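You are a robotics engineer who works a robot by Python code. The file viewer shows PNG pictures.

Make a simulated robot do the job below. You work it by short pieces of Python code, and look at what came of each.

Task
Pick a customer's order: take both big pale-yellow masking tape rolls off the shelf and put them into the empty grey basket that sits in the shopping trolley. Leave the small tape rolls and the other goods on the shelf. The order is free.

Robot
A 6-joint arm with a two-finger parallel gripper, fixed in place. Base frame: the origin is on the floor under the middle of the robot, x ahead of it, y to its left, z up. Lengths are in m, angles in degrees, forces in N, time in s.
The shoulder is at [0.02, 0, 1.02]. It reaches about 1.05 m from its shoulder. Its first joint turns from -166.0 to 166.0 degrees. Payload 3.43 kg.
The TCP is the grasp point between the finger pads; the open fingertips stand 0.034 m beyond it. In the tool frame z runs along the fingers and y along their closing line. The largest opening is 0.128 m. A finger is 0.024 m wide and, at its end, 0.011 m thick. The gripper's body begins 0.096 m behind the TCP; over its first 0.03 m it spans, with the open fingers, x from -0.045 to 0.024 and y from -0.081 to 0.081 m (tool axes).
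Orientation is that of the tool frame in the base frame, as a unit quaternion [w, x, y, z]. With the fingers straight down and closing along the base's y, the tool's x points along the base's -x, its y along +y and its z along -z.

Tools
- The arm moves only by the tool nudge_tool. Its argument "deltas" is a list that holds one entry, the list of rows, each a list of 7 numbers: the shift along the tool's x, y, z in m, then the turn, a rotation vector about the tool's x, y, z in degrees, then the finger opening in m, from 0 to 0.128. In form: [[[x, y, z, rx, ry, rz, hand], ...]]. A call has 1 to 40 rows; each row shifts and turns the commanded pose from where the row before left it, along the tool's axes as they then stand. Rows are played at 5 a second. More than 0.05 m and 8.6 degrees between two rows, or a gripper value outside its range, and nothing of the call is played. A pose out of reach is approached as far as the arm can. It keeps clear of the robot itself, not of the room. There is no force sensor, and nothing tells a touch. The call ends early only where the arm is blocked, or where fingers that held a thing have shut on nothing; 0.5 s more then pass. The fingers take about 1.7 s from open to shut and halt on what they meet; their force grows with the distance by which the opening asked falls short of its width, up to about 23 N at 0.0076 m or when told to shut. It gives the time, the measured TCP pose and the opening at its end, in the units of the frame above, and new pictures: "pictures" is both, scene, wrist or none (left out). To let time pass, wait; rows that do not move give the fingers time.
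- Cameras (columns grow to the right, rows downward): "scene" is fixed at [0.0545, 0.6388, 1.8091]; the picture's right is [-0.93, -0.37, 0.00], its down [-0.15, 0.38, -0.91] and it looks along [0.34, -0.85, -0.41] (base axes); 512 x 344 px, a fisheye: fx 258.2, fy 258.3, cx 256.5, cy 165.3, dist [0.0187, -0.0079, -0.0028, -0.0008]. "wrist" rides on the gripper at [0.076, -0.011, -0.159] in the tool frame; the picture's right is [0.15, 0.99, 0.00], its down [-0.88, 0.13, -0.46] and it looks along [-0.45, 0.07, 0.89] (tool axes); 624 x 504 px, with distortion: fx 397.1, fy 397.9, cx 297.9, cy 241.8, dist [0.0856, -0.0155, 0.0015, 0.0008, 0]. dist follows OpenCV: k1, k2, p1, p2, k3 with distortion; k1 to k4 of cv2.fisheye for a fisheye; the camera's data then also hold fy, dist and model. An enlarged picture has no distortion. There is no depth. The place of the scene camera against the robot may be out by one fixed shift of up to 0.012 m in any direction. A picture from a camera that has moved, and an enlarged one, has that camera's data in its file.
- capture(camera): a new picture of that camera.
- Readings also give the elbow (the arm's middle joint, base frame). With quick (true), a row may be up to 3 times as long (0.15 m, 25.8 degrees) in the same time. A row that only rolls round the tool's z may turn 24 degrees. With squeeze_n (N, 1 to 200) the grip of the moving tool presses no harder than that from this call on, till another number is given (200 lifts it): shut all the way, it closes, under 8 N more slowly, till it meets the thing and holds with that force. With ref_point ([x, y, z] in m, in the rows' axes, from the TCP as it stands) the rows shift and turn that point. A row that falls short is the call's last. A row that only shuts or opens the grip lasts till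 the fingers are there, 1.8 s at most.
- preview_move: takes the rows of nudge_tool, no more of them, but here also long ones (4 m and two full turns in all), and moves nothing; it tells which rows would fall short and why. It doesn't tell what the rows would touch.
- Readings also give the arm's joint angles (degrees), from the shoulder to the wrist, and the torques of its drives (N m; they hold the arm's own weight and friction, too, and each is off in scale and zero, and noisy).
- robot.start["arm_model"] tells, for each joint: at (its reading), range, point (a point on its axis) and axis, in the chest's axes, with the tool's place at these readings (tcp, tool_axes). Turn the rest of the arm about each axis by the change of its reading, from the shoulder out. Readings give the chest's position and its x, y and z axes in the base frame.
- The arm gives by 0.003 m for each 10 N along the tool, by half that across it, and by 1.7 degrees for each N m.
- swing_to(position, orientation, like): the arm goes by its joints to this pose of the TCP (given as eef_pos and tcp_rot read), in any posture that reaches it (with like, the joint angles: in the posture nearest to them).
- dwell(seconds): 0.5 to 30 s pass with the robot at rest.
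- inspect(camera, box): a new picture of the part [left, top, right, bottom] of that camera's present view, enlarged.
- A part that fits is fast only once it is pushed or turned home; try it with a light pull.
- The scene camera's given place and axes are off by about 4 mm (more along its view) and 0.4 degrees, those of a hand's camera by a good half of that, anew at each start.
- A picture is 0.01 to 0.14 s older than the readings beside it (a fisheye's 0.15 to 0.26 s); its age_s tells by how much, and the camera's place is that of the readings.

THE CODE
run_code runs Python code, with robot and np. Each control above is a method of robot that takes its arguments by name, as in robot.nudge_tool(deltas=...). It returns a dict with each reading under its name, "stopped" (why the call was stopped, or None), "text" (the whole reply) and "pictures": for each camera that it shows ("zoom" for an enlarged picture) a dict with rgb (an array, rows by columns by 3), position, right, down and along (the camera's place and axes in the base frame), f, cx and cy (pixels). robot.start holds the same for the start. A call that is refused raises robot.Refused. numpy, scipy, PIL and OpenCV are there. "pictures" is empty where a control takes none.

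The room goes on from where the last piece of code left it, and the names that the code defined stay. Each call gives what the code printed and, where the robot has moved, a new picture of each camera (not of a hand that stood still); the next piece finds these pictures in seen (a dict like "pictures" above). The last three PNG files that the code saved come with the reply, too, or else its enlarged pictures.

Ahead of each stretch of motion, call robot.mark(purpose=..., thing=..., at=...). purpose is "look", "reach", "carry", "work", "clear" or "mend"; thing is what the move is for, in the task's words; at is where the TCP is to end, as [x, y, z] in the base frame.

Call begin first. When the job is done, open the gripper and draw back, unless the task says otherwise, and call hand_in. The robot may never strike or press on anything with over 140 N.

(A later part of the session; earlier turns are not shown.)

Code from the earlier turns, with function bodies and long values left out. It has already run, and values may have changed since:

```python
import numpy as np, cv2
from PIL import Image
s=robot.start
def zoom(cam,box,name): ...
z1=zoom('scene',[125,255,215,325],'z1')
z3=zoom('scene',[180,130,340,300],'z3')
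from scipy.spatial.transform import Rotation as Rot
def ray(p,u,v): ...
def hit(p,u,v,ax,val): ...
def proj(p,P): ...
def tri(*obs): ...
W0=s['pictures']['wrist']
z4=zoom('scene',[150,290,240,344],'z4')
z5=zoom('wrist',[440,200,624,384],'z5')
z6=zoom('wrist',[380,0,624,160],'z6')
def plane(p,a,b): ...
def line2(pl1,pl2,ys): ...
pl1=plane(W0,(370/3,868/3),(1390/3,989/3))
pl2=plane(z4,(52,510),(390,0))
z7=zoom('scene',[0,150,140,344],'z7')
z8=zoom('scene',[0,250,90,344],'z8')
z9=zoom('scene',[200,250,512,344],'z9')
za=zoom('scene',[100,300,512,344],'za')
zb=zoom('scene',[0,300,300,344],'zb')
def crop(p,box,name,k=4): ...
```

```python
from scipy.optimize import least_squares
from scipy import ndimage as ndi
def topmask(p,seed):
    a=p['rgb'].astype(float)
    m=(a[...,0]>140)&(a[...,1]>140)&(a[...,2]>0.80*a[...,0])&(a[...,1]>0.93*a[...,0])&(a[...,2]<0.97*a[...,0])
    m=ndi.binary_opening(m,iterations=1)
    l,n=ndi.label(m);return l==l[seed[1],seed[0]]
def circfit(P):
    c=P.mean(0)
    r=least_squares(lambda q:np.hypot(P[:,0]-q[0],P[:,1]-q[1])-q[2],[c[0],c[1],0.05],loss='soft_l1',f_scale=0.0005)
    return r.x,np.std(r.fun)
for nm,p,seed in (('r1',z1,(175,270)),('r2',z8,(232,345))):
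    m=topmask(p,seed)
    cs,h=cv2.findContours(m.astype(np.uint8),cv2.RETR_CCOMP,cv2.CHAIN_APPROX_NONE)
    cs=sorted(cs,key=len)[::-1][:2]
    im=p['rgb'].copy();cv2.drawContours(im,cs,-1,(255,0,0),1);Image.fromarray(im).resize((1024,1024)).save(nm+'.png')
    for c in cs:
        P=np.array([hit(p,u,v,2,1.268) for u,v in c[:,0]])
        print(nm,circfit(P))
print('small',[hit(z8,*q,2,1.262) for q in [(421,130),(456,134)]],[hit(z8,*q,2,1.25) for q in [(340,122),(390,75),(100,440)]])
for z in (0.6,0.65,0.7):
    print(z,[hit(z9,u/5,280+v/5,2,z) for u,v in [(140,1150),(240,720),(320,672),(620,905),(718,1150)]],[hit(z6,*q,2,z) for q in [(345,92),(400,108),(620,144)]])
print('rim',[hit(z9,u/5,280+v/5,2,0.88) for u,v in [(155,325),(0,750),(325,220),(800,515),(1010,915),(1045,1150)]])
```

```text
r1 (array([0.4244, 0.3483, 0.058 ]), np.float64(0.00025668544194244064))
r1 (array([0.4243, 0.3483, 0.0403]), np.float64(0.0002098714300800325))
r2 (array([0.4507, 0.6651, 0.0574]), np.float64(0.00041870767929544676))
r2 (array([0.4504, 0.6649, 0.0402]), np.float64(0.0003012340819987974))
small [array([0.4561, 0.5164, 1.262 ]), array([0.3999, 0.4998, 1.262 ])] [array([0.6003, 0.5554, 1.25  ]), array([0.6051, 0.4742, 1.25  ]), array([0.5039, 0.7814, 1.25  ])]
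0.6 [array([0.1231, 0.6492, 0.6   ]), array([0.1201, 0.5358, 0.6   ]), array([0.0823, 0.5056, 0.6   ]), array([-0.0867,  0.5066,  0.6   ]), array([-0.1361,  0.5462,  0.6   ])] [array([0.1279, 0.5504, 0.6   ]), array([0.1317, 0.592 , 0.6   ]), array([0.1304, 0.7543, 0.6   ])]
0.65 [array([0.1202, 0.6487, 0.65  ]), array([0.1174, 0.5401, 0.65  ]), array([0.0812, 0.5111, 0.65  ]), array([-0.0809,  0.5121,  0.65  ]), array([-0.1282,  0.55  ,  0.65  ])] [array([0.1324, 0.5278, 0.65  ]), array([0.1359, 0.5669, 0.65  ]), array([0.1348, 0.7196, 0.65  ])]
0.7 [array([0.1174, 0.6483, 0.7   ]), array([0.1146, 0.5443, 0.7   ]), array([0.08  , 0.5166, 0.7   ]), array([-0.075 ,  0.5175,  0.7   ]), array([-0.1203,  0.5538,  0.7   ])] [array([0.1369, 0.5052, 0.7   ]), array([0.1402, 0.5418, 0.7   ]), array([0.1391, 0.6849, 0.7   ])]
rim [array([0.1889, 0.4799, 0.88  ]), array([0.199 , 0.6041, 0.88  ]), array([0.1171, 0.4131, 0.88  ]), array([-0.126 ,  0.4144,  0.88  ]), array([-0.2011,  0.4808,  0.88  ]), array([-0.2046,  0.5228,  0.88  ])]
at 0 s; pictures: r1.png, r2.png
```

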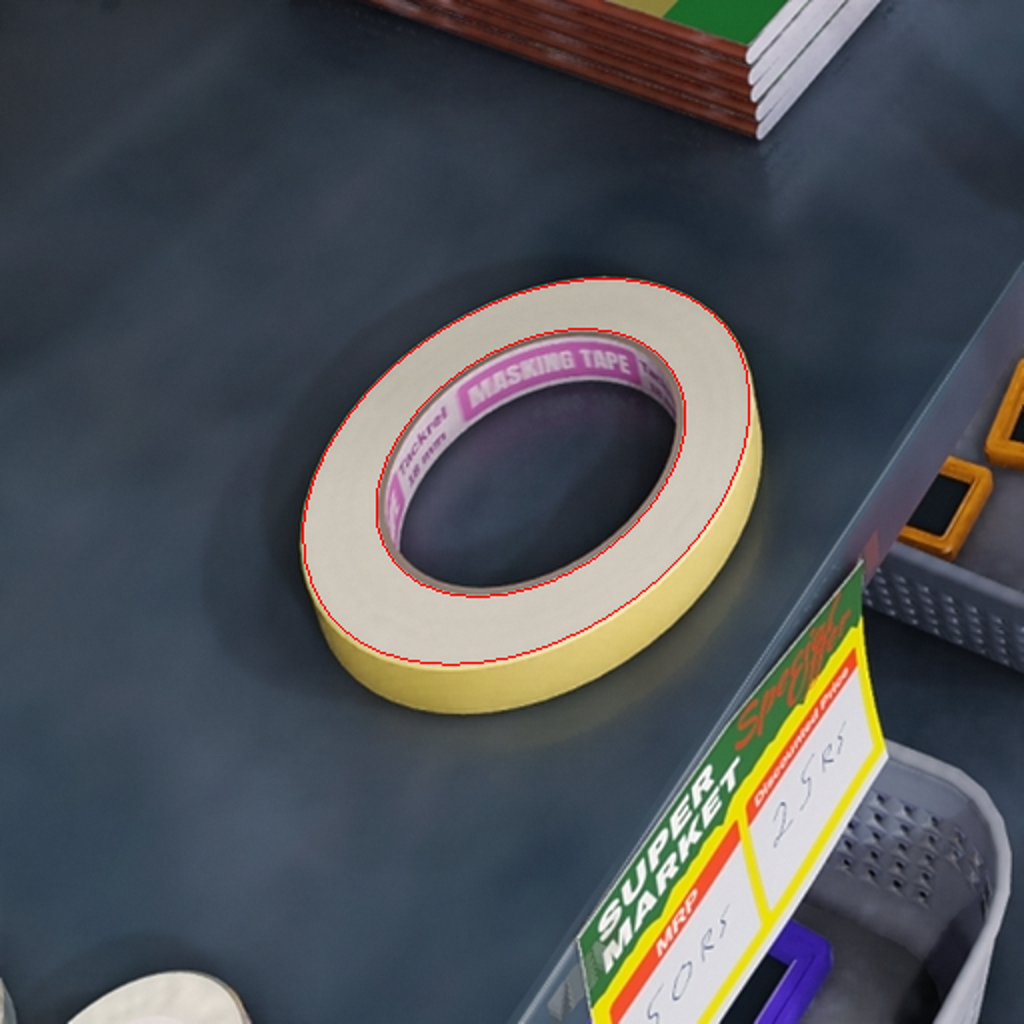

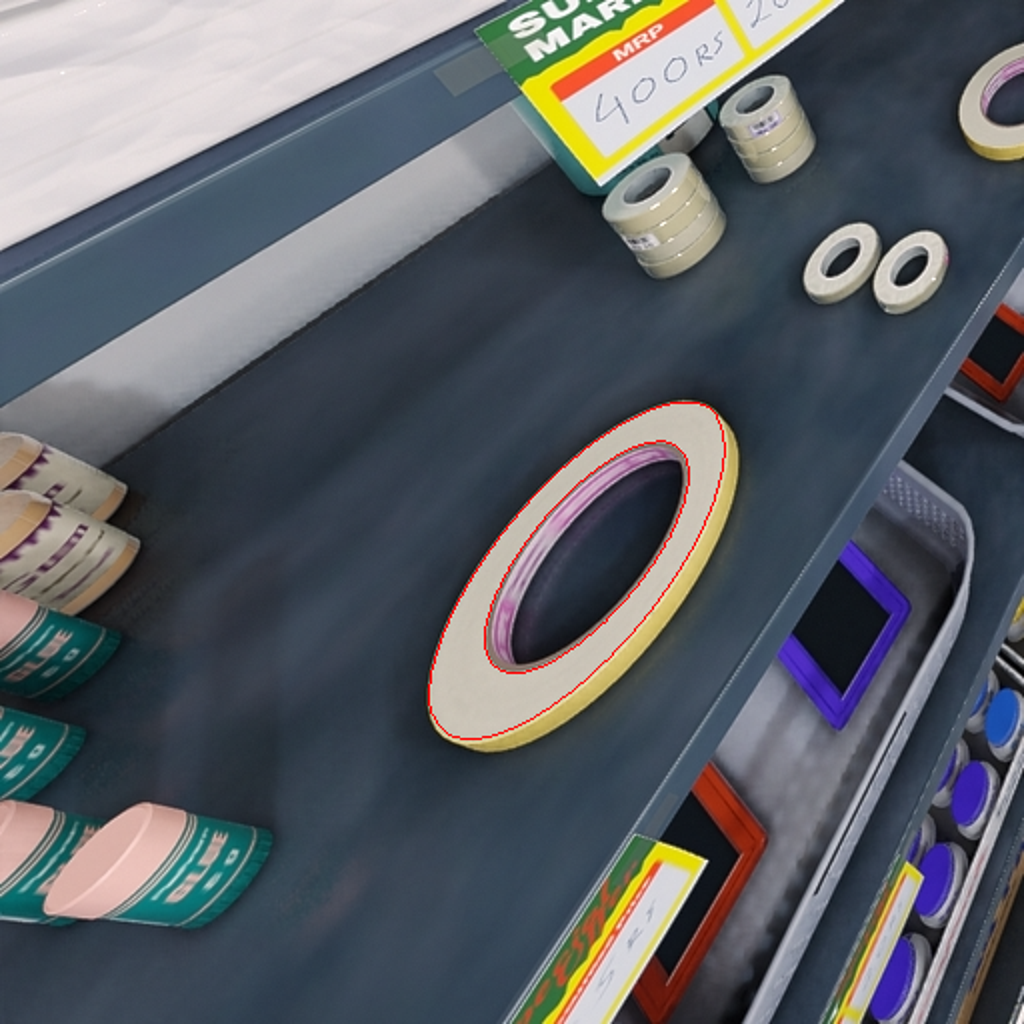

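```python
from scipy.interpolate import CubicSpline,PchipInterpolator
am=s['arm_model'];CH=np.array(s['chest position'])
Q0=np.array(am['at']);PT=np.array(am['point'])+CH;AX=np.array(am['axis'])
T0=np.array(am['tcp'])+CH;R0=np.array(am['tool_axes']).T
J=[0,1,3,4,5,6]
def fk(q):
    R=np.eye(3);t=np.zeros(3);pts=[]
    for i in range(7):
        pts.append(R@PT[i]+t)
        if i==2: continue
        Ri=Rot.from_rotvec(AX[i]/np.linalg.norm(AX[i])*np.radians(q[i]-Q0[i])).as_matrix()
        t=R@(PT[i]-Ri@PT[i])+t;R=R@Ri
    return R@T0+t,R@R0,np.array(pts)
def ik(p,R,q0):
    def f(x):
        q=np.zeros(7);q[J]=x;pp,RR,_=fk(q)
        return np.r_[pp-p,0.3*Rot.from_matrix(R.T@RR).as_rotvec()]
    r=least_squares(f,np.array(q0)[J],xtol=1e-9,ftol=1e-12,gtol=1e-12)
    q=np.zeros(7);q[J]=r.x;return q,np.linalg.norm(r.fun)
def ori(phi,th):
    a,b=np.radians([phi,th]);z=np.array([np.sin(b)*np.cos(a),np.sin(b)*np.sin(a),-np.cos(b)]);y=np.array([-np.sin(a),np.cos(a),0])
    return np.stack([np.cross(y,z),y,z],1)
def qR(q): return Rot.from_quat([q[1],q[2],q[3],q[0]]).as_matrix()
print('label A',[hit(z3,*q,0,0.33) for q in [(2,62),(100,8),(28,178),(111,108)]])
print('label B',[hit(z3,*q,0,0.33) for q in [(207,53),(238,12)]])
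BOX={'upper':([0.335,-1,1.622],[0.8,1.2,1.9]),'board':([0.335,-1,1.215],[0.8,1.2,1.25]),
 'labA':([0.325,0.16,1.57],[0.34,0.30,1.66]),'labC':([0.325,0.49,1.575],[0.34,0.61,1.66]),'labD?':([0.325,0.75,1.575],[0.34,0.95,1.66]),
 'lowlabs':([0.322,-0.2,1.17],[0.34,1.0,1.25]),'lower':([0.325,-1,0],[0.8,1.2,1.0]),
 'tfront':([-0.22,0.40,0.45],[0.22,0.43,0.895]),'tR':([0.175,0.40,0.45],[0.24,1.2,0.91]),'tL':([-0.24,0.40,0.45],[-0.18,1.2,0.91])}
def dbox(P,b): return np.linalg.norm(np.maximum(0,np.maximum(np.array(b[0])-P,P-np.array(b[1]))),axis=-1)
def bodies(q):
    p,R,pts=fk(q);L=lambda a,b,n:np.linspace(a,b,n)
    T=lambda A:np.array(A)@R.T+p
    return {'wrist':(pts[5:6],0.068),'fore':(L(pts[4],pts[5],10),0.045),'elbow':(L(pts[3],pts[4],4),0.07),'upperarm':(L(pts[1],pts[3],8),0.06),
     'hand':(T([[x,y,z] for x in(-0.045,0.024) for y in(-0.085,0,0.085) for z in(-0.096,-0.15)]),0.003),
     'cam':(T([[0.08,-0.011,-0.17]]),0.03),
     'fing':(T([[x,y,z] for x in(-0.012,0.012) for y in(-0.076,0.076) for z in(0.034,0,-0.05)]),0.0)}
def path(W,step=0.04,rstep=6.5,ease=2.5):
    W=np.array(W,float)
    d=np.maximum(np.linalg.norm(np.diff(W[:,:3],axis=0),axis=1)/step,np.linalg.norm(np.diff(W[:,3:5],axis=0),axis=1)/rstep)
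    u=np.r_[0,np.cumsum(d)]
    sp=PchipInterpolator(u,W) if len(W)>2 else (lambda t:W[0]+np.outer(np.atleast_1d(t)/u[-1],W[1]-W[0]))
    uu=np.linspace(0,u[-1],600);X=sp(uu)
    dd=np.maximum(np.linalg.norm(np.diff(X[:,:3],axis=0),axis=1)/step,np.linalg.norm(np.diff(X[:,3:5],axis=0),axis=1)/rstep)
    ss=np.r_[0,np.cumsum(dd)]
    n=1
    while True:
        k=np.arange(n)+0.5;v=np.minimum(1,np.minimum(k,n-k)/ease)
        if v.sum()>=ss[-1]:break
        n+=1
    return sp(np.interp(np.cumsum(v)/v.sum()*ss[-1],ss,uu))
last=s;cmdP=np.array(s['eef_pos']);cmdR=qR(s['tcp_rot']);cur=np.r_[cmdP,0,0,0.128]
def check(X,q=None,verbose=False):
    q=np.array(last['joint angles']) if q is None else q;best={}
    for i,x in enumerate(X):
        qn,e=ik(x[:3],ori(x[3],x[4]),q)
        if verbose or e>1e-4: print(i,x,qn.round(0),round(e,4))
        q=qn
        for b,(P,r) in bodies(q).items():
            for n,B in BOX.items():
                d=dbox(P,B).min()-r
                if d<best.get((b,n),(9,))[0]:best[(b,n)]=(round(float(d),3),i)
    print(len(X),'rows; q end',q.round(1),sorted(best.items(),key=lambda kv:kv[1])[:7]);return q
def rows(X):
    p,R=cmdP.copy(),cmdR.copy();out=[]
    for x in X:
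        Rn=ori(x[3],x[4]);out.append([*map(float,R.T@(x[:3]-p)),*map(float,np.degrees(Rot.from_matrix(R.T@Rn).as_rotvec())),float(np.clip(x[5],0,0.128))]);p,R=x[:3].copy(),Rn
    return [[0.0 if abs(v)<1e-9 else v for v in r] for r in out]
def go(X,**kw):
    global last,cmdP,cmdR,cur
    r=robot.nudge_tool(deltas=[rows(X)],**kw);last=r
    cur=np.array(X[-1]);cmdP=cur[:3].copy();cmdR=ori(cur[3],cur[4])
    print(r['text']);print('stopped',r['stopped'],'err',np.array(r['eef_pos'])-cmdP,np.degrees(Rot.from_matrix(qR(r['tcp_rot'])@cmdR.T).as_rotvec()))
    return r
def graspTCP(c,zb,phi,th,gap=0.003,off=0.005):
    R=ori(phi,th);fw=np.array([np.cos(np.radians(phi)),np.sin(np.radians(phi)),0])
    corner=np.array([c[0],c[1],zb+gap])-off*fw
    return corner-R@np.array([0.012,0,0.034])
G1=graspTCP((0.4244,0.3483),1.25,15,30);Z1=ori(15,30)[:,2];print(G1)
PG1=G1-0.085*Z1
X1=path([cur,[0.295,0.235,1.335,6,12,.128],[*PG1,15,30,.128]])
q=check(X1,verbose=True)
check(path([[*PG1,15,30,.128],[*G1,15,30,.128]]),q)
print(robot.preview_move(deltas=[rows(X1)])['text'])
```

```text
label A [array([0.33  , 0.3346, 1.659 ]), array([0.33  , 0.2275, 1.662 ]), array([0.33  , 0.3272, 1.5753]), array([0.33  , 0.2246, 1.581 ])]
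label B [array([0.33  , 0.0466, 1.5642]), array([ 0.33  , -0.0358,  1.5831])]
[0.4132 0.3453 1.2884]
0 [0.2801 0.1836 1.2879 0.5499 1.0998 0.128 ] [-36. -16.   0.  93.  -1. 101.  35.] 0.0
1 [0.2828 0.1986 1.3055 2.2101 4.4202 0.128 ] [-39. -15.   0.  90.  -3. 101.  36.] 0.0
2 [ 0.2914  0.2253  1.3296  5.0275 10.0549  0.128 ] [-44. -13.   0.  86.  -6. 100.  38.] 0.0
3 [ 0.3041  0.2539  1.3433  7.8454 15.6909  0.128 ] [-48. -12.   0.  83. -10.  97.  38.] 0.0
4 [ 0.3249  0.2838  1.3541 10.6277 21.2554  0.128 ] [-51.  -9.   0.  80. -14.  92.  38.] 0.0
5 [ 0.3503  0.3124  1.3605 13.1514 26.3029  0.128 ] [-52.  -7.   0.  78. -16.  88.  37.] 0.0
6 [ 0.3666  0.3289  1.362  14.5502 29.1004  0.128 ] [-53.  -5.   0.  77. -17.  84.  36.] 0.0
7 [ 0.3721  0.3343  1.3621 15.     30.      0.128 ] [-53.  -4.   0.  77. -18.  83.  36.] 0.0
8 rows; q end [-52.6  -4.5   0.   76.9 -17.9  83.3  35.8] [(('wrist', 'labA'), (-0.009, 0)), (('fore', 'labA'), (0.014, 0)), (('wrist', 'upper'), (0.026, 7)), (('fing', 'lowlabs'), (0.029, 0)), (('fing', 'board'), (0.041, 1)), (('fore', 'upper'), (0.049, 7)), (('hand', 'labA'), (0.052, 5))]
5 rows; q end [-49.   -2.9   0.   86.3 -17.1  71.8  35.8] [(('wrist', 'labA'), (-0.006, 2)), (('fing', 'board'), (0.003, 4)), (('fore', 'labA'), (0.017, 2)), (('wrist', 'upper'), (0.026, 0)), (('fore', 'upper'), (0.049, 0)), (('fing', 'lowlabs'), (0.054, 2)), (('hand', 'labA'), (0.062, 0))]
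every row is in reach
at 0 s; pictures: scene, wrist
```

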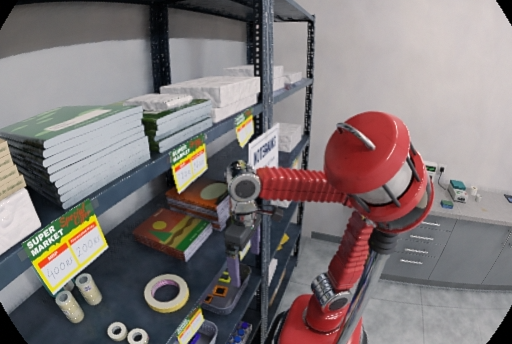

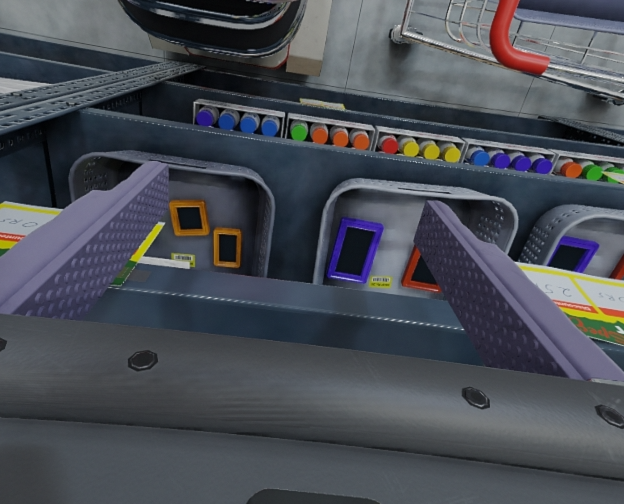

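```python
BOX['labA']=([0.325,0.22,1.57],[0.34,0.34,1.66])
PH1,TH1=10,37
G1=graspTCP((0.4244,0.3483),1.25,PH1,TH1,off=0.003);Z1=ori(PH1,TH1)[:,2];print(G1)
PG1=G1-0.10*Z1
X1=path([cur,[0.295,0.245,1.33,5,18,.128],[*PG1,PH1,TH1,.128]])
q=check(X1,verbose=True)
check(path([[*PG1,PH1,TH1,.128],[*G1,PH1,TH1,.128]]),q)
print(robot.preview_move(deltas=[rows(X1)])['text'])
```

```text
[0.4107 0.3459 1.2874]
0 [0.2799 0.1824 1.2852 0.3202 1.1256 0.128 ] [-36. -16.   0.  94.  -1. 101.  35.] 0.0
1 [0.2811 0.1936 1.2951 1.2755 4.504  0.128 ] [-39. -16.   0.  93.  -3. 100.  37.] 0.0
2 [ 0.2856  0.2139  1.3107  2.849  10.1399  0.128 ] [-44. -16.   0.  91.  -7.  97.  40.] 0.0
3 [ 0.2921  0.2359  1.3248  4.3984 15.7824  0.128 ] [-48. -15.   0.  89. -11.  95.  42.] 0.0
4 [ 0.3008  0.2596  1.3376  5.9234 21.4316  0.128 ] [-53. -14.   0.  87. -15.  92.  44.] 0.0
5 [ 0.3154  0.2855  1.3494  7.426  27.0868  0.128 ] [-56. -12.   0.  86. -20.  88.  46.] 0.0
6 [ 0.3347  0.3132  1.36    8.8968 32.7145  0.128 ] [-58. -10.   0.  84. -24.  84.  47.] 0.0
7 [ 0.3472  0.3299  1.3655  9.7302 35.9467  0.128 ] [-59.  -9.   0.  83. -27.  82.  48.] 0.0
8 [ 0.3515  0.3354  1.3672 10.     37.      0.128 ] [-59.  -8.   0.  82. -28.  81.  48.] 0.0
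9 rows; q end [-59.4  -8.1   0.   82.4 -27.6  80.8  47.8] [(('wrist', 'labA'), (0.003, 0)), (('fore', 'labA'), (0.026, 0)), (('fing', 'lowlabs'), (0.027, 1)), (('wrist', 'upper'), (0.037, 0)), (('fing', 'board'), (0.04, 1)), (('hand', 'labA'), (0.054, 8)), (('fore', 'upper'), (0.06, 0))]
5 rows; q end [-52.9  -5.3   0.   91.4 -26.3  67.3  47.3] [(('fing', 'board'), (0.003, 4)), (('wrist', 'labA'), (0.032, 2)), (('fore', 'labA'), (0.055, 2)), (('fing', 'lowlabs'), (0.057, 4)), (('hand', 'labA'), (0.06, 0)), (('wrist', 'upper'), (0.071, 1)), (('fore', 'upper'), (0.094, 1))]
every row is in reach
at 0 s; pictures: scene, wrist
```

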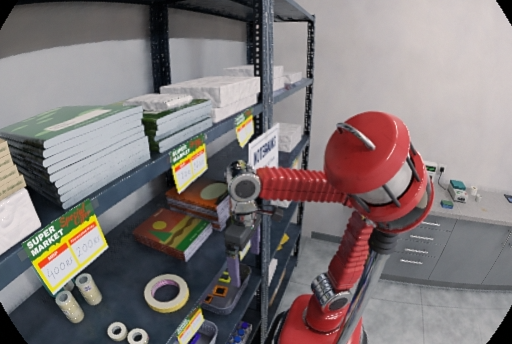

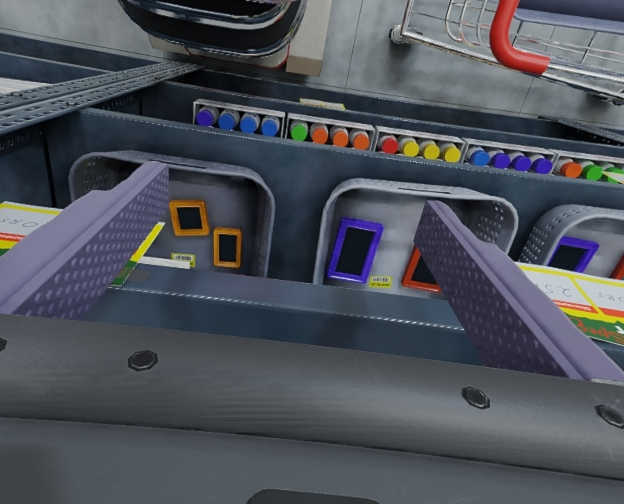

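```python
X1=path([cur,[0.285,0.22,1.32,4,15,.128],[*PG1,PH1,TH1,.128]])
q=check(X1)
cl=[round(float(dbox(x[:3]-0.251*ori(x[3],x[4])[:,2],BOX['labA'])),3) for x in [cur,*X1]];print(cl)
if min(cl[1:])>=cl[0]:
    robot.mark(purpose='reach',thing='first big masking tape roll',at=[float(v) for v in G1])
    r=go(X1,pictures='wrist');W1=r['pictures']['wrist']
    uv=proj(W1,[0.4244,0.3483,1.268])[0];print(uv)
    w1=zoom('wrist',[int(uv[0]-135),int(uv[1]-109),int(uv[0]+135),int(uv[1]+109)],'w1')
```

```text
9 rows; q end [-59.4  -8.1   0.   82.4 -27.6  80.8  47.8] [(('wrist', 'labA'), (0.004, 0)), (('fore', 'labA'), (0.027, 0)), (('fing', 'lowlabs'), (0.028, 1)), (('wrist', 'upper'), (0.037, 0)), (('fing', 'board'), (0.04, 1)), (('hand', 'labA'), (0.054, 8)), (('fore', 'upper'), (0.06, 0))]
[0.072, 0.072, 0.077, 0.091, 0.11, 0.124, 0.128, 0.126, 0.123, 0.122]
t: 2.3
eef_pos: [0.3521, 0.3357, 1.367]
tcp_rot: [0.315, -0.085, 0.945, 0.026]
gripper_width: 0.1279
joint angles: [-59.5, -7.8, 0.0, 81.7, -27.5, 81.4, 47.4]
joint torques: [-0.35, -11.8, -0.24, -9.14, -0.38, -0.47, -0.07]
elbow: [0.0148, -0.0135, 1.4191]
joints allow a turn about the tool's z of: [120.0, -220.0]
chest position: [0.0002, 0.0004, 1.0185]
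chest axes: [[1.0, 0.0, -0.0001], [0.0, 1.0, 0.0], [0.0001, 0.0, 1.0]]
stopped None err [ 0.0006  0.0003 -0.0002] [-0.2755  0.106   0.195 ]
[297.6178 155.1408]
w1 (503, 624, 3) {'position': array([0.1998, 0.2981, 1.4512]), 'right': array([-0.2892,  0.9528, -0.0923]), 'down': array([0.4025, 0.2086, 0.8913]), 'along': array([ 0.8685,  0.2205, -0.4438]), 'f': 927.0, 'cx': 314.1, 'cy': 449.8, 'age_s': 0.033}
at 2 s; pictures: scene, wrist, w1.png
```

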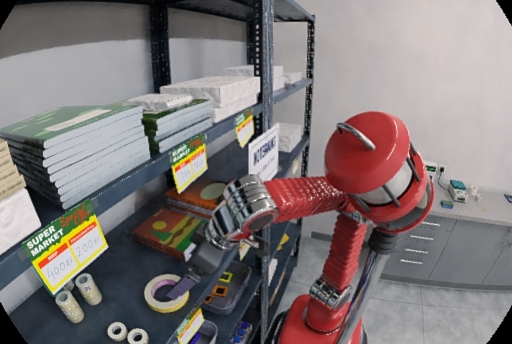

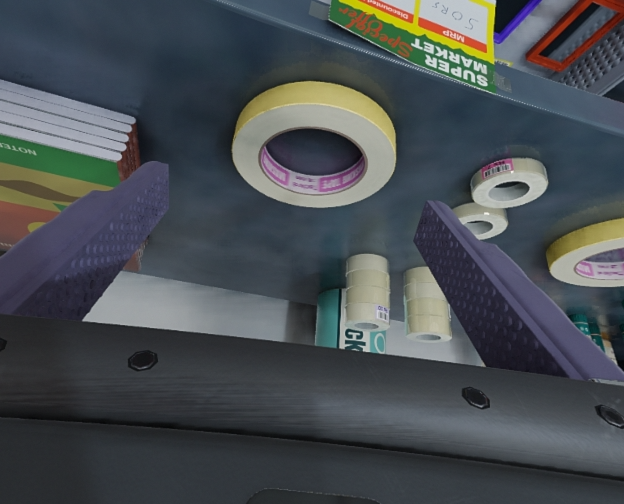

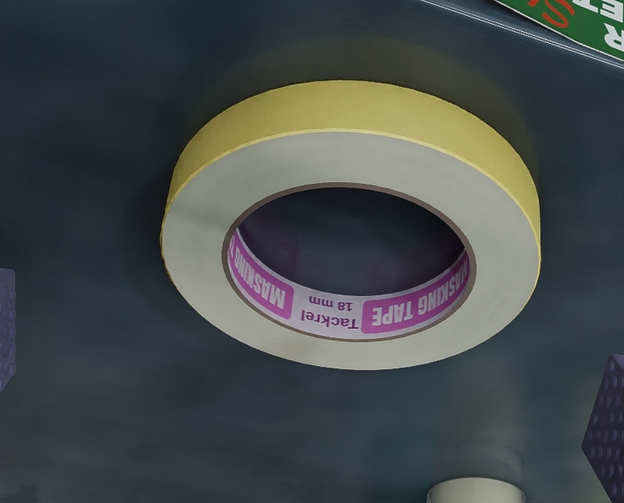

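```python
def edgefit(p,c,r,z,sign,win=0.004,ch=2,angs=None,it=3,thr=15):
    a=ndi.gaussian_filter(p['rgb'][...,ch].astype(float),0.8);c=np.array(c,float)
    angs=np.radians(np.arange(0,360,4) if angs is None else angs)
    for k in range(it):
        P=[]
        for t in angs:
            rr=r+np.linspace(-win,win,81);X=np.c_[c[0]+rr*np.cos(t),c[1]+rr*np.sin(t),np.full(81,z)]
            uv=proj(p,X)
            if uv.min()<1 or uv[:,0].max()>a.shape[1]-2 or uv[:,1].max()>a.shape[0]-2: continue
            v=ndi.map_coordinates(a,[uv[:,1],uv[:,0]],order=3,prefilter=False);g=np.gradient(v)*sign;i=g.argmax()
            if np.ptp(v)>thr and 0<i<80:P.append(X[i])
        P=np.array(P)
        f=least_squares(lambda q:np.hypot(P[:,0]-q[0],P[:,1]-q[1])-q[2],[c[0],c[1],r],loss='cauchy',f_scale=0.0004)
        c,r=f.x[:2],f.x[2];win=max(0.002,win*0.6)
    return f.x,round(float(np.median(abs(f.fun))),5),len(P)
for z in (1.255,1.262,1.268,1.275):
    P=np.array([hit(w1,u,v,2,z) for u,v in [(162,240),(330,131),(540,260),(370,370),(200,165),(500,195)]]);c,_=circfit(P)
    print(z,edgefit(w1,c[:2],c[2],z,-1),edgefit(w1,c[:2],c[2]*0.69,z,1,win=0.002))
    cs=hit(z1,*proj(z1,[0.4244,0.3483,1.268])[0],2,z)
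    print('   scene',edgefit(z1,cs[:2],0.058*(1.809-z)/0.541,z,-1))
w2=zoom('wrist',[380,0,520,113],'w2')
w3=zoom('wrist',[520,205,624,300],'w3')
crop(z5,(400,190,624,400),'c1',4)
```

```text
1.255 (array([0.4467, 0.366 , 0.0639]), 9e-05, 90) (array([0.4474, 0.3662, 0.0434]), 5e-05, 90)
   scene (array([0.4327, 0.3416, 0.0604]), 0.00014, 89)
1.262 (array([0.4379, 0.3636, 0.0617]), 8e-05, 90) (array([0.4386, 0.3637, 0.0418]), 5e-05, 90)
   scene (array([0.4279, 0.3453, 0.0596]), 0.00011, 89)
1.268 (array([0.4304, 0.3615, 0.0597]), 9e-05, 90) (array([0.431 , 0.3616, 0.0405]), 5e-05, 90)
   scene (array([0.4238, 0.3486, 0.059 ]), 0.00011, 89)
1.275 (array([0.4216, 0.3591, 0.0574]), 7e-05, 90) (array([0.4221, 0.3592, 0.0389]), 5e-05, 90)
   scene (array([0.419 , 0.3523, 0.0582]), 0.00011, 89)
w2 (503, 624, 3) {'position': array([0.1998, 0.2981, 1.4512]), 'right': array([-0.2892,  0.9528, -0.0923]), 'down': array([0.4025, 0.2086, 0.8913]), 'along': array([ 0.8685,  0.2205, -0.4438]), 'f': 1820.2, 'cx': -364.0, 'cy': 1075.3, 'age_s': 0.033}
w3 (503, 624, 3) {'position': array([0.1998, 0.2981, 1.4512]), 'right': array([-0.2892,  0.9528, -0.0923]), 'down': array([0.4025, 0.2086, 0.8913]), 'along': array([ 0.8685,  0.2205, -0.4438]), 'f': 2163.0, 'cx': -1095.2, 'cy': 195.9, 'age_s': 0.033}
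at 2 s; pictures: w2.png, w3.png, c1.png
```

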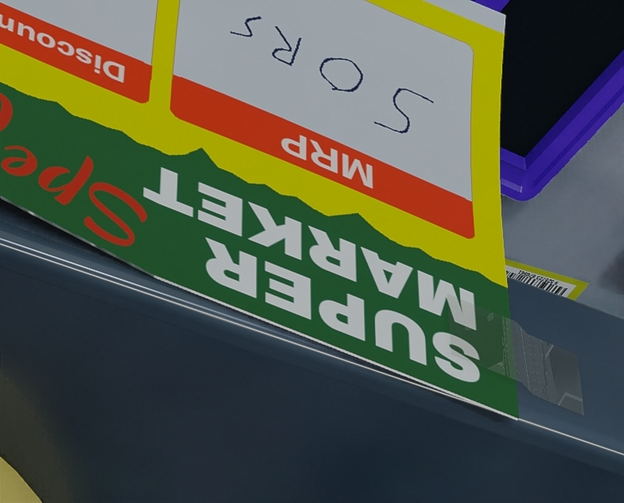

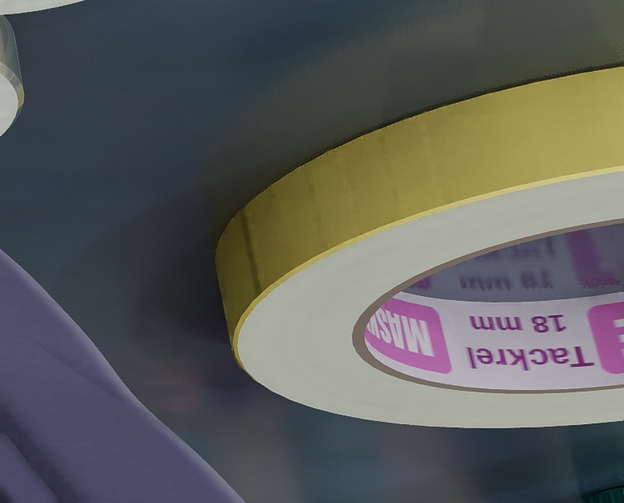

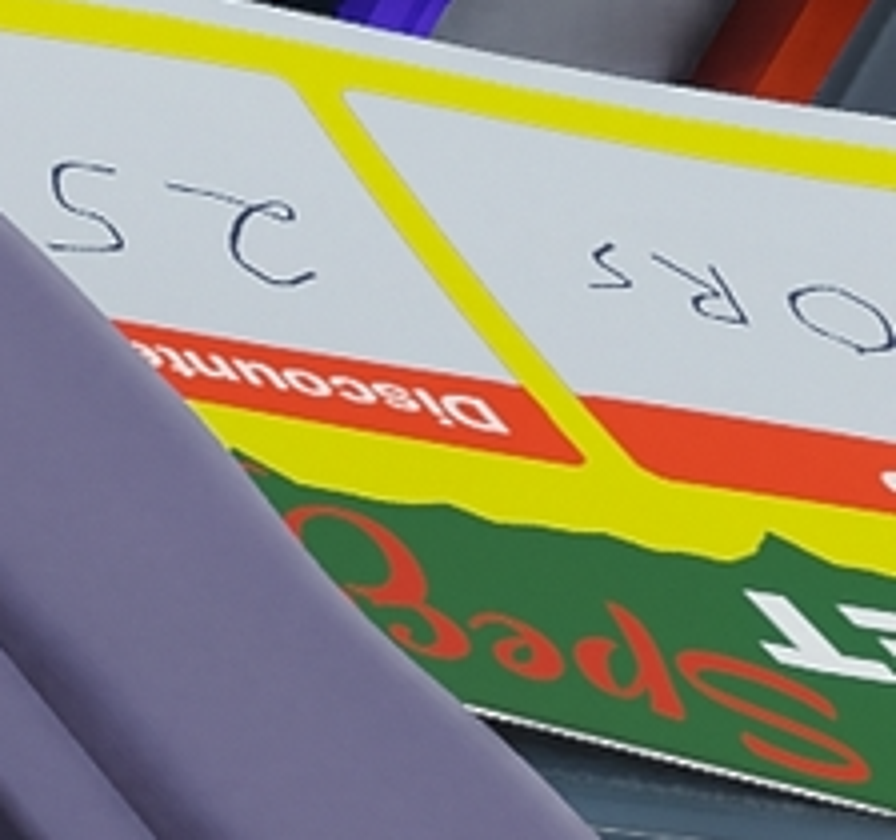

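```python
cc=lambda u,v:(z5,400+(u+.5)/4-.5,190+(v+.5)/4-.5)
for a,b in [((767,532),(202,148)),((522,386),(151,64)),((580,396),(173,76)),((745,322),(293,66)),((868,775),(134,240))]:
    print(tri(cc(*a),(w2,*b)))
for x in (0.336,0.338,0.34,0.342):
    print(x,'edge',hit(w2,0,243,0,x),hit(w2,623,454,0,x),hit(W0,1390/3,989/3,0,x))
# roll height
for z in (1.25,1.252,1.254):
    print(z,[round(float(np.hypot(*(hit(w1,u,v,2,z)[:2]-[0.4278,0.3608]))),4) for u,v in [(345,80),(260,92),(440,96)]])
Rm=qR(last['tcp_rot']);Pm=np.array(last['eef_pos'])
print(proj(W1,np.array([[x,y,0.034] for y in(-0.064,0.064) for x in (0.012,-0.012)])@Rm.T+Pm))
crop(W1,(110,140,490,280),'c1',4)
```

```text
(array([0.3393, 0.398 , 1.2256]), [0.00010480583073910744, 0.00010480583073897969])
(array([0.3387, 0.3904, 1.213 ]), [6.865282049741875e-05, 6.865282049733649e-05])
(array([0.3386, 0.3938, 1.2137]), [0.00019278049125109905, 0.0001927804912511397])
(array([0.3384, 0.4132, 1.202 ]), [0.000175784672238481, 0.00017578467223847459])
(array([0.3392, 0.3868, 1.2492]), [0.00018970475596528962, 0.00018970475596532407])
0.336 edge [0.336  0.3667 1.2621] [0.336  0.456  1.2619] [0.336  0.2833 1.2619]
0.338 edge [0.338  0.3677 1.2594] [0.338  0.4584 1.2591] [0.338  0.285  1.2592]
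0.34 edge [0.34   0.3687 1.2566] [0.34   0.4607 1.2564] [0.34   0.2867 1.2564]
0.342 edge [0.342  0.3697 1.2538] [0.342  0.463  1.2536] [0.342  0.2885 1.2537]
1.25 [0.0567, 0.0575, 0.0576]
1.252 [0.0585, 0.0589, 0.0592]
1.254 [0.0602, 0.0604, 0.0609]
[[172.7321 160.4314]
 [172.7633 205.2981]
 [423.1105 196.0981]
 [410.2117 237.3677]]
at 2 s; pictures: c1.png
```

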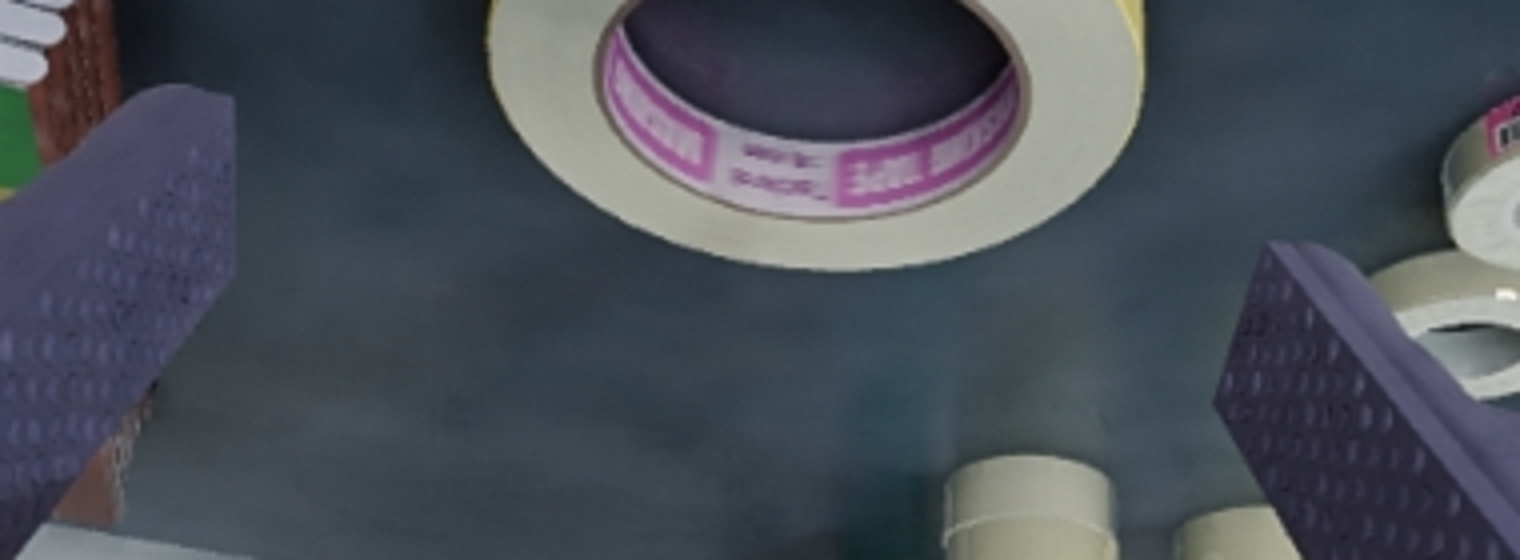

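```python
ZB=1.253
for k in BOX:
    if k.startswith('lab'): BOX[k][0][1]+=0.005;BOX[k][1][1]+=0.012
G1=graspTCP((0.425,0.360),ZB,PH1,TH1,gap=0.0035,off=0.003);print(G1)
X=path([cur,[*(G1-0.04*Z1),PH1,TH1,.128],[*G1,PH1,TH1,.128]],step=0.022)
check(X,verbose=True)
robot.mark(purpose='reach',thing='first big masking tape roll',at=[float(v) for v in G1])
r=go(X,pictures='wrist');W2=r['pictures']['wrist']
uv=proj(W2,[0.425,0.36,1.271])[0];print(uv)
w4=zoom('wrist',[int(uv[0]-160),int(uv[1]-129),int(uv[0]+160),int(uv[1]+129)],'w4')
for z in (1.268,1.271,1.274):
    print(z,edgefit(w4,hit(w4,*proj(w4,[0.425,0.36,1.271])[0],2,z)[:2],0.040,z,1),edgefit(w1,hit(w1,*proj(w1,[0.4265,0.3605,1.271])[0],2,z)[:2],0.040,z,1,win=0.002))
```

```text
[0.4113 0.3576 1.2909]
0 [ 0.3541  0.3372  1.3642 10.     37.      0.128 ] [-59.  -8.   0.  83. -28.  80.  48.] 0.0
1 [ 0.3619  0.3421  1.355  10.     37.      0.128 ] [-59.  -7.   0.  83. -27.  79.  48.] 0.0
2 [ 0.3749  0.349   1.3389 10.     37.      0.128 ] [-57.  -6.   0.  85. -27.  76.  48.] 0.0
3 [ 0.3881  0.3535  1.3222 10.     37.      0.128 ] [-56.  -5.   0.  86. -27.  73.  48.] 0.0
4 [ 0.4011  0.3564  1.3049 10.     37.      0.128 ] [-55.  -4.   0.  88. -27.  71.  48.] 0.0
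5 [ 0.4088  0.3574  1.2944 10.     37.      0.128 ] [-54.  -4.   0.  89. -27.  69.  48.] 0.0
6 [ 0.4113  0.3576  1.2909 10.     37.      0.128 ] [-54.  -4.   0.  89. -27.  68.  48.] 0.0
7 rows; q end [-53.8  -3.9   0.   89.4 -26.6  68.2  48. ] [(('fing', 'board'), (0.006, 6)), (('wrist', 'labA'), (0.029, 4)), (('fore', 'labA'), (0.052, 4)), (('hand', 'labA'), (0.057, 0)), (('fing', 'lowlabs'), (0.059, 3)), (('wrist', 'upper'), (0.069, 2)), (('fore', 'upper'), (0.092, 2))]
t: 4.8
eef_pos: [0.4102, 0.3578, 1.293]
tcp_rot: [0.316, -0.084, 0.945, 0.027]
gripper_width: 0.1279
joint angles: [-53.9, -3.7, 0.0, 88.8, -26.7, 68.8, 47.7]
joint torques: [0.21, -15.05, -0.19, -9.6, -0.38, -0.47, -0.12]
elbow: [0.0264, 0.0102, 1.4185]
joints allow a turn about the tool's z of: [120.0, -220.0]
chest position: [0.0003, 0.0004, 1.0185]
chest axes: [[1.0, 0.0, -0.0001], [0.0, 1.0, -0.0001], [0.0001, 0.0001, 1.0]]
stopped None err [-0.0011  0.0002  0.0021] [-0.1215  0.0104  0.1198]
[291.7588 204.0059]
w4 (503, 624, 3) {'position': array([0.259 , 0.3228, 1.3746]), 'right': array([-0.2886,  0.9531, -0.0906]), 'down': array([0.3984, 0.2056, 0.8939]), 'along': array([ 0.8706,  0.2218, -0.4391]), 'f': 783.6, 'cx': 325.3, 'cy': 324.3, 'age_s': 0.055}
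1.268 (array([0.4305, 0.3645, 0.0407]), 5e-05, 90) (array([0.431 , 0.3616, 0.0405]), 5e-05, 90)
1.271 (array([0.4257, 0.3633, 0.0396]), 5e-05, 90) (array([0.4272, 0.3606, 0.0398]), 5e-05, 90)
1.274 (array([0.4209, 0.3621, 0.0384]), 4e-05, 90) (array([0.4234, 0.3596, 0.0392]), 5e-05, 90)
at 5 s; pictures: scene, wrist, w4.png
```

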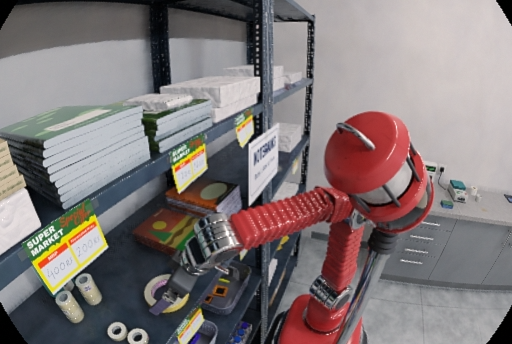

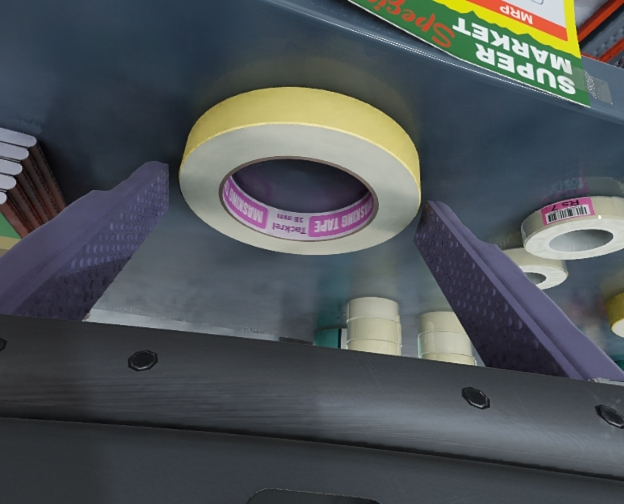

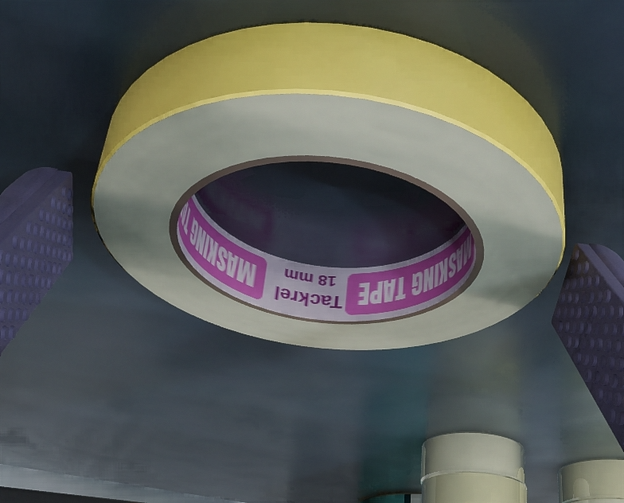

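```python
ZB=1.250
G1=graspTCP((0.4277,0.3636),ZB,PH1,TH1,gap=0.0025,off=0.002);print(G1)
X=np.array([(cur+np.r_[G1,PH1,TH1,.128])/2,[*G1,PH1,TH1,.128],[*G1,PH1,TH1,0.10]])
r=go(X,pictures='wrist')
w5=zoom('wrist',[130,70,470,345],'w5')
```

```text
[0.415  0.3614 1.2869]
t: 6.4
eef_pos: [0.4146, 0.3613, 1.2884]
tcp_rot: [0.316, -0.084, 0.945, 0.026]
gripper_width: 0.1172
joint angles: [-53.9, -3.1, 0.0, 88.7, -26.8, 68.3, 47.9]
joint torques: [-0.3, -15.45, -0.26, -9.67, -0.46, -0.65, -0.03]
elbow: [0.0298, 0.0136, 1.4207]
joints allow a turn about the tool's z of: [120.0, -220.0]
chest position: [0.0003, 0.0004, 1.0185]
chest axes: [[1.0, 0.0, -0.0001], [0.0, 1.0, 0.0], [0.0001, 0.0, 1.0]]
stopped None err [-0.0004 -0.0001  0.0015] [-0.2297  0.0009  0.0836]
w5 (503, 624, 3) {'position': array([0.2624, 0.3241, 1.3707]), 'right': array([-0.2891,  0.9529, -0.0916]), 'down': array([0.3977, 0.2066, 0.894 ]), 'along': array([ 0.8708,  0.222 , -0.4387]), 'f': 735.5, 'cx': 308.5, 'cy': 313.4, 'age_s': 0.051}
at 6 s; pictures: scene, wrist, w5.png
```

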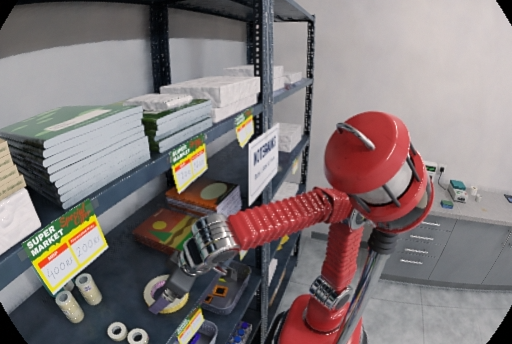

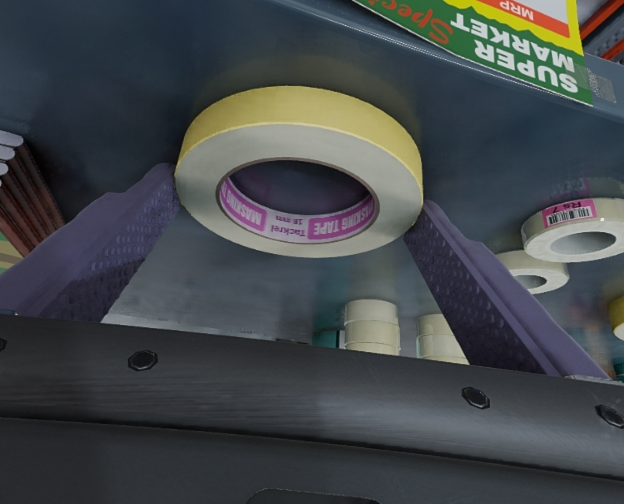

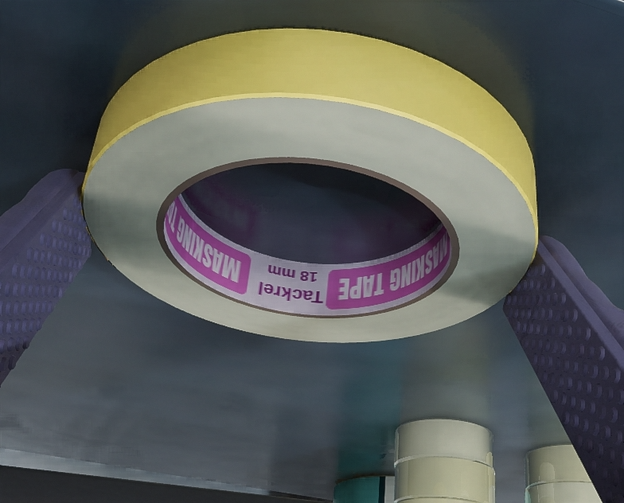

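```python
robot.mark(purpose='carry',thing='first big masking tape roll',at=[0.0,0.64,0.55])
X=path([cur,[0.408,0.362,1.305,PH1,TH1,0.10],[0.385,0.368,1.325,13,TH1,0.10]],step=0.025,ease=2)
check(X)
r=go(X,pictures='wrist')
```

```text
5 rows; q end [-56.9  -4.5   0.   85.1 -25.9  72.7  45.7] [(('fing', 'board'), (0.007, 0)), (('wrist', 'labA'), (0.024, 2)), (('fore', 'labA'), (0.047, 2)), (('fing', 'lowlabs'), (0.056, 4)), (('wrist', 'upper'), (0.067, 2)), (('fore', 'upper'), (0.09, 2)), (('hand', 'labA'), (0.095, 4))]
t: 7.8
eef_pos: [0.3844, 0.3681, 1.3255]
tcp_rot: [0.313, -0.107, 0.943, 0.038]
gripper_width: 0.1172
joint angles: [-56.8, -4.3, 0.0, 84.4, -25.6, 73.1, 45.5]
joint torques: [0.39, -14.65, -0.08, -9.85, -0.42, -0.6, -0.06]
elbow: [0.0232, 0.0071, 1.4205]
joints allow a turn about the tool's z of: [120.0, -210.0]
chest position: [0.0003, 0.0004, 1.0185]
chest axes: [[1.0, 0.0, -0.0002], [0.0, 1.0, -0.0001], [0.0002, 0.0001, 1.0]]
stopped None err [-0.0006  0.0001  0.0005] [0.2063 0.2995 0.0368]
at 8 s; pictures: scene, wrist
```

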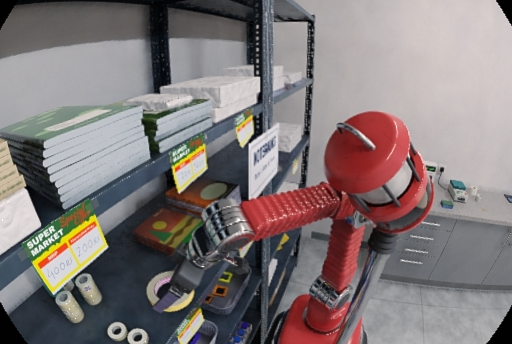

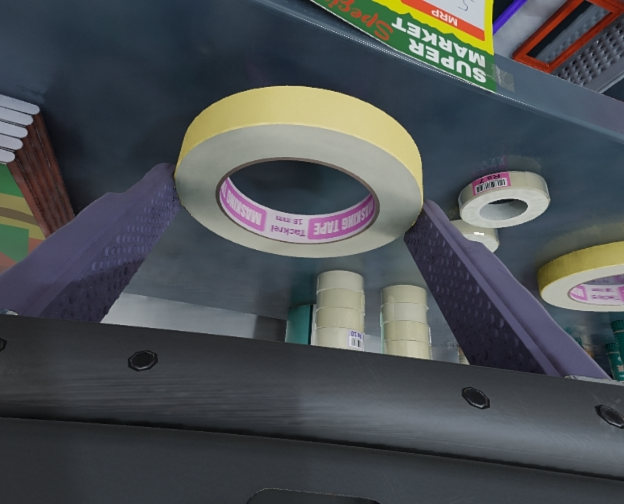

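```python
W3=r['pictures']['wrist']
w6=zoom('wrist',[520,225,624,320],'w6')
_b=bodies
RC=ori(PH1,TH1).T@(np.array([0.4277,0.3636,1.259])-np.array([0.4146,0.3613,1.2884]));print(RC)
RING=RC+np.array([[0.06*np.cos(t),0.06*np.sin(t),0] for t in np.arange(0,6.28,0.4)])@ori(PH1,TH1)
held=True
def bodies(q):
    b=_b(q)
    if held:
        p,R,_=fk(q);b['roll']=(RING@R.T+p,0.009)
    return b
X=path([cur,[0.25,0.43,1.325,36,31,.10],[0.10,0.53,1.23,70,20,.10],[0.03,0.585,1.10,86,15,.10]])
check(X)
pv=robot.preview_move(deltas=[rows(X)])['text'];print(pv)
if 'every row' in pv:
    r=go(X,pictures='wrist');W4=r['pictures']['wrist']
    w7=zoom('wrist',[140,0,460,258],'w7')
    s1=zoom('scene',[200,250,512,344],'s1')
```

```text
w6 (503, 624, 3) {'position': array([0.2353, 0.3236, 1.4092]), 'right': array([-0.3359,  0.9381, -0.0846]), 'down': array([0.3911, 0.2206, 0.8935]), 'along': array([ 0.8569,  0.267 , -0.441 ]), 'f': 2166.7, 'cx': -1098.2, 'cy': 90.0, 'age_s': 0.054}
[ 0.0071 -0.      0.0315]
16 rows; q end [-89.4  11.8   0.   92.3  -1.   60.9   3.8] [(('roll', 'lowlabs'), (0.03, 4)), (('roll', 'board'), (0.031, 3)), (('wrist', 'labA'), (0.035, 0)), (('fing', 'board'), (0.04, 1)), (('fing', 'lowlabs'), (0.04, 3)), (('fore', 'labA'), (0.058, 0)), (('wrist', 'upper'), (0.073, 0))]
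every row is in reach
t: 11.4
eef_pos: [0.0301, 0.5852, 1.1015]
tcp_rot: [0.096, -0.677, 0.724, 0.089]
gripper_width: 0.1172
joint angles: [-89.6, 11.7, 0.0, 92.0, -1.2, 61.3, 3.9]
joint torques: [0.35, -25.19, -0.21, -10.01, 0.1, -0.38, -0.13]
elbow: [0.0218, 0.1218, 1.4029]
joints allow a turn about the tool's z of: [160.0, -170.0]
chest position: [0.0001, 0.0004, 1.0185]
chest axes: [[1.0, 0.0, 0.0], [0.0, 1.0, -0.0001], [0.0, 0.0001, 1.0]]
stopped None err [0.0001 0.0002 0.0015] [ 0.0423 -0.0668  0.1488]
w7 (503, 624, 3) {'position': array([0.0318, 0.471 , 1.2362]), 'right': array([-0.9964, -0.0737, -0.0413]), 'down': array([-0.0824,  0.7397,  0.6679]), 'along': array([-0.0187,  0.6688, -0.7431]), 'f': 784.7, 'cx': 308.2, 'cy': 468.0, 'age_s': 0.029}
s1 (512, 512, 3) {'position': array([0.0545, 0.6388, 1.8091]), 'right': array([-0.9293, -0.3694,  0.    ]), 'down': array([-0.1522,  0.383 , -0.9111]), 'along': array([ 0.3365, -0.8467, -0.4122]), 'f': 212.5, 'cx': 56.0, 'cy': 56.0, 'age_s': 0.226}
at 11 s; pictures: scene, wrist, w6.png, w7.png, s1.png
```

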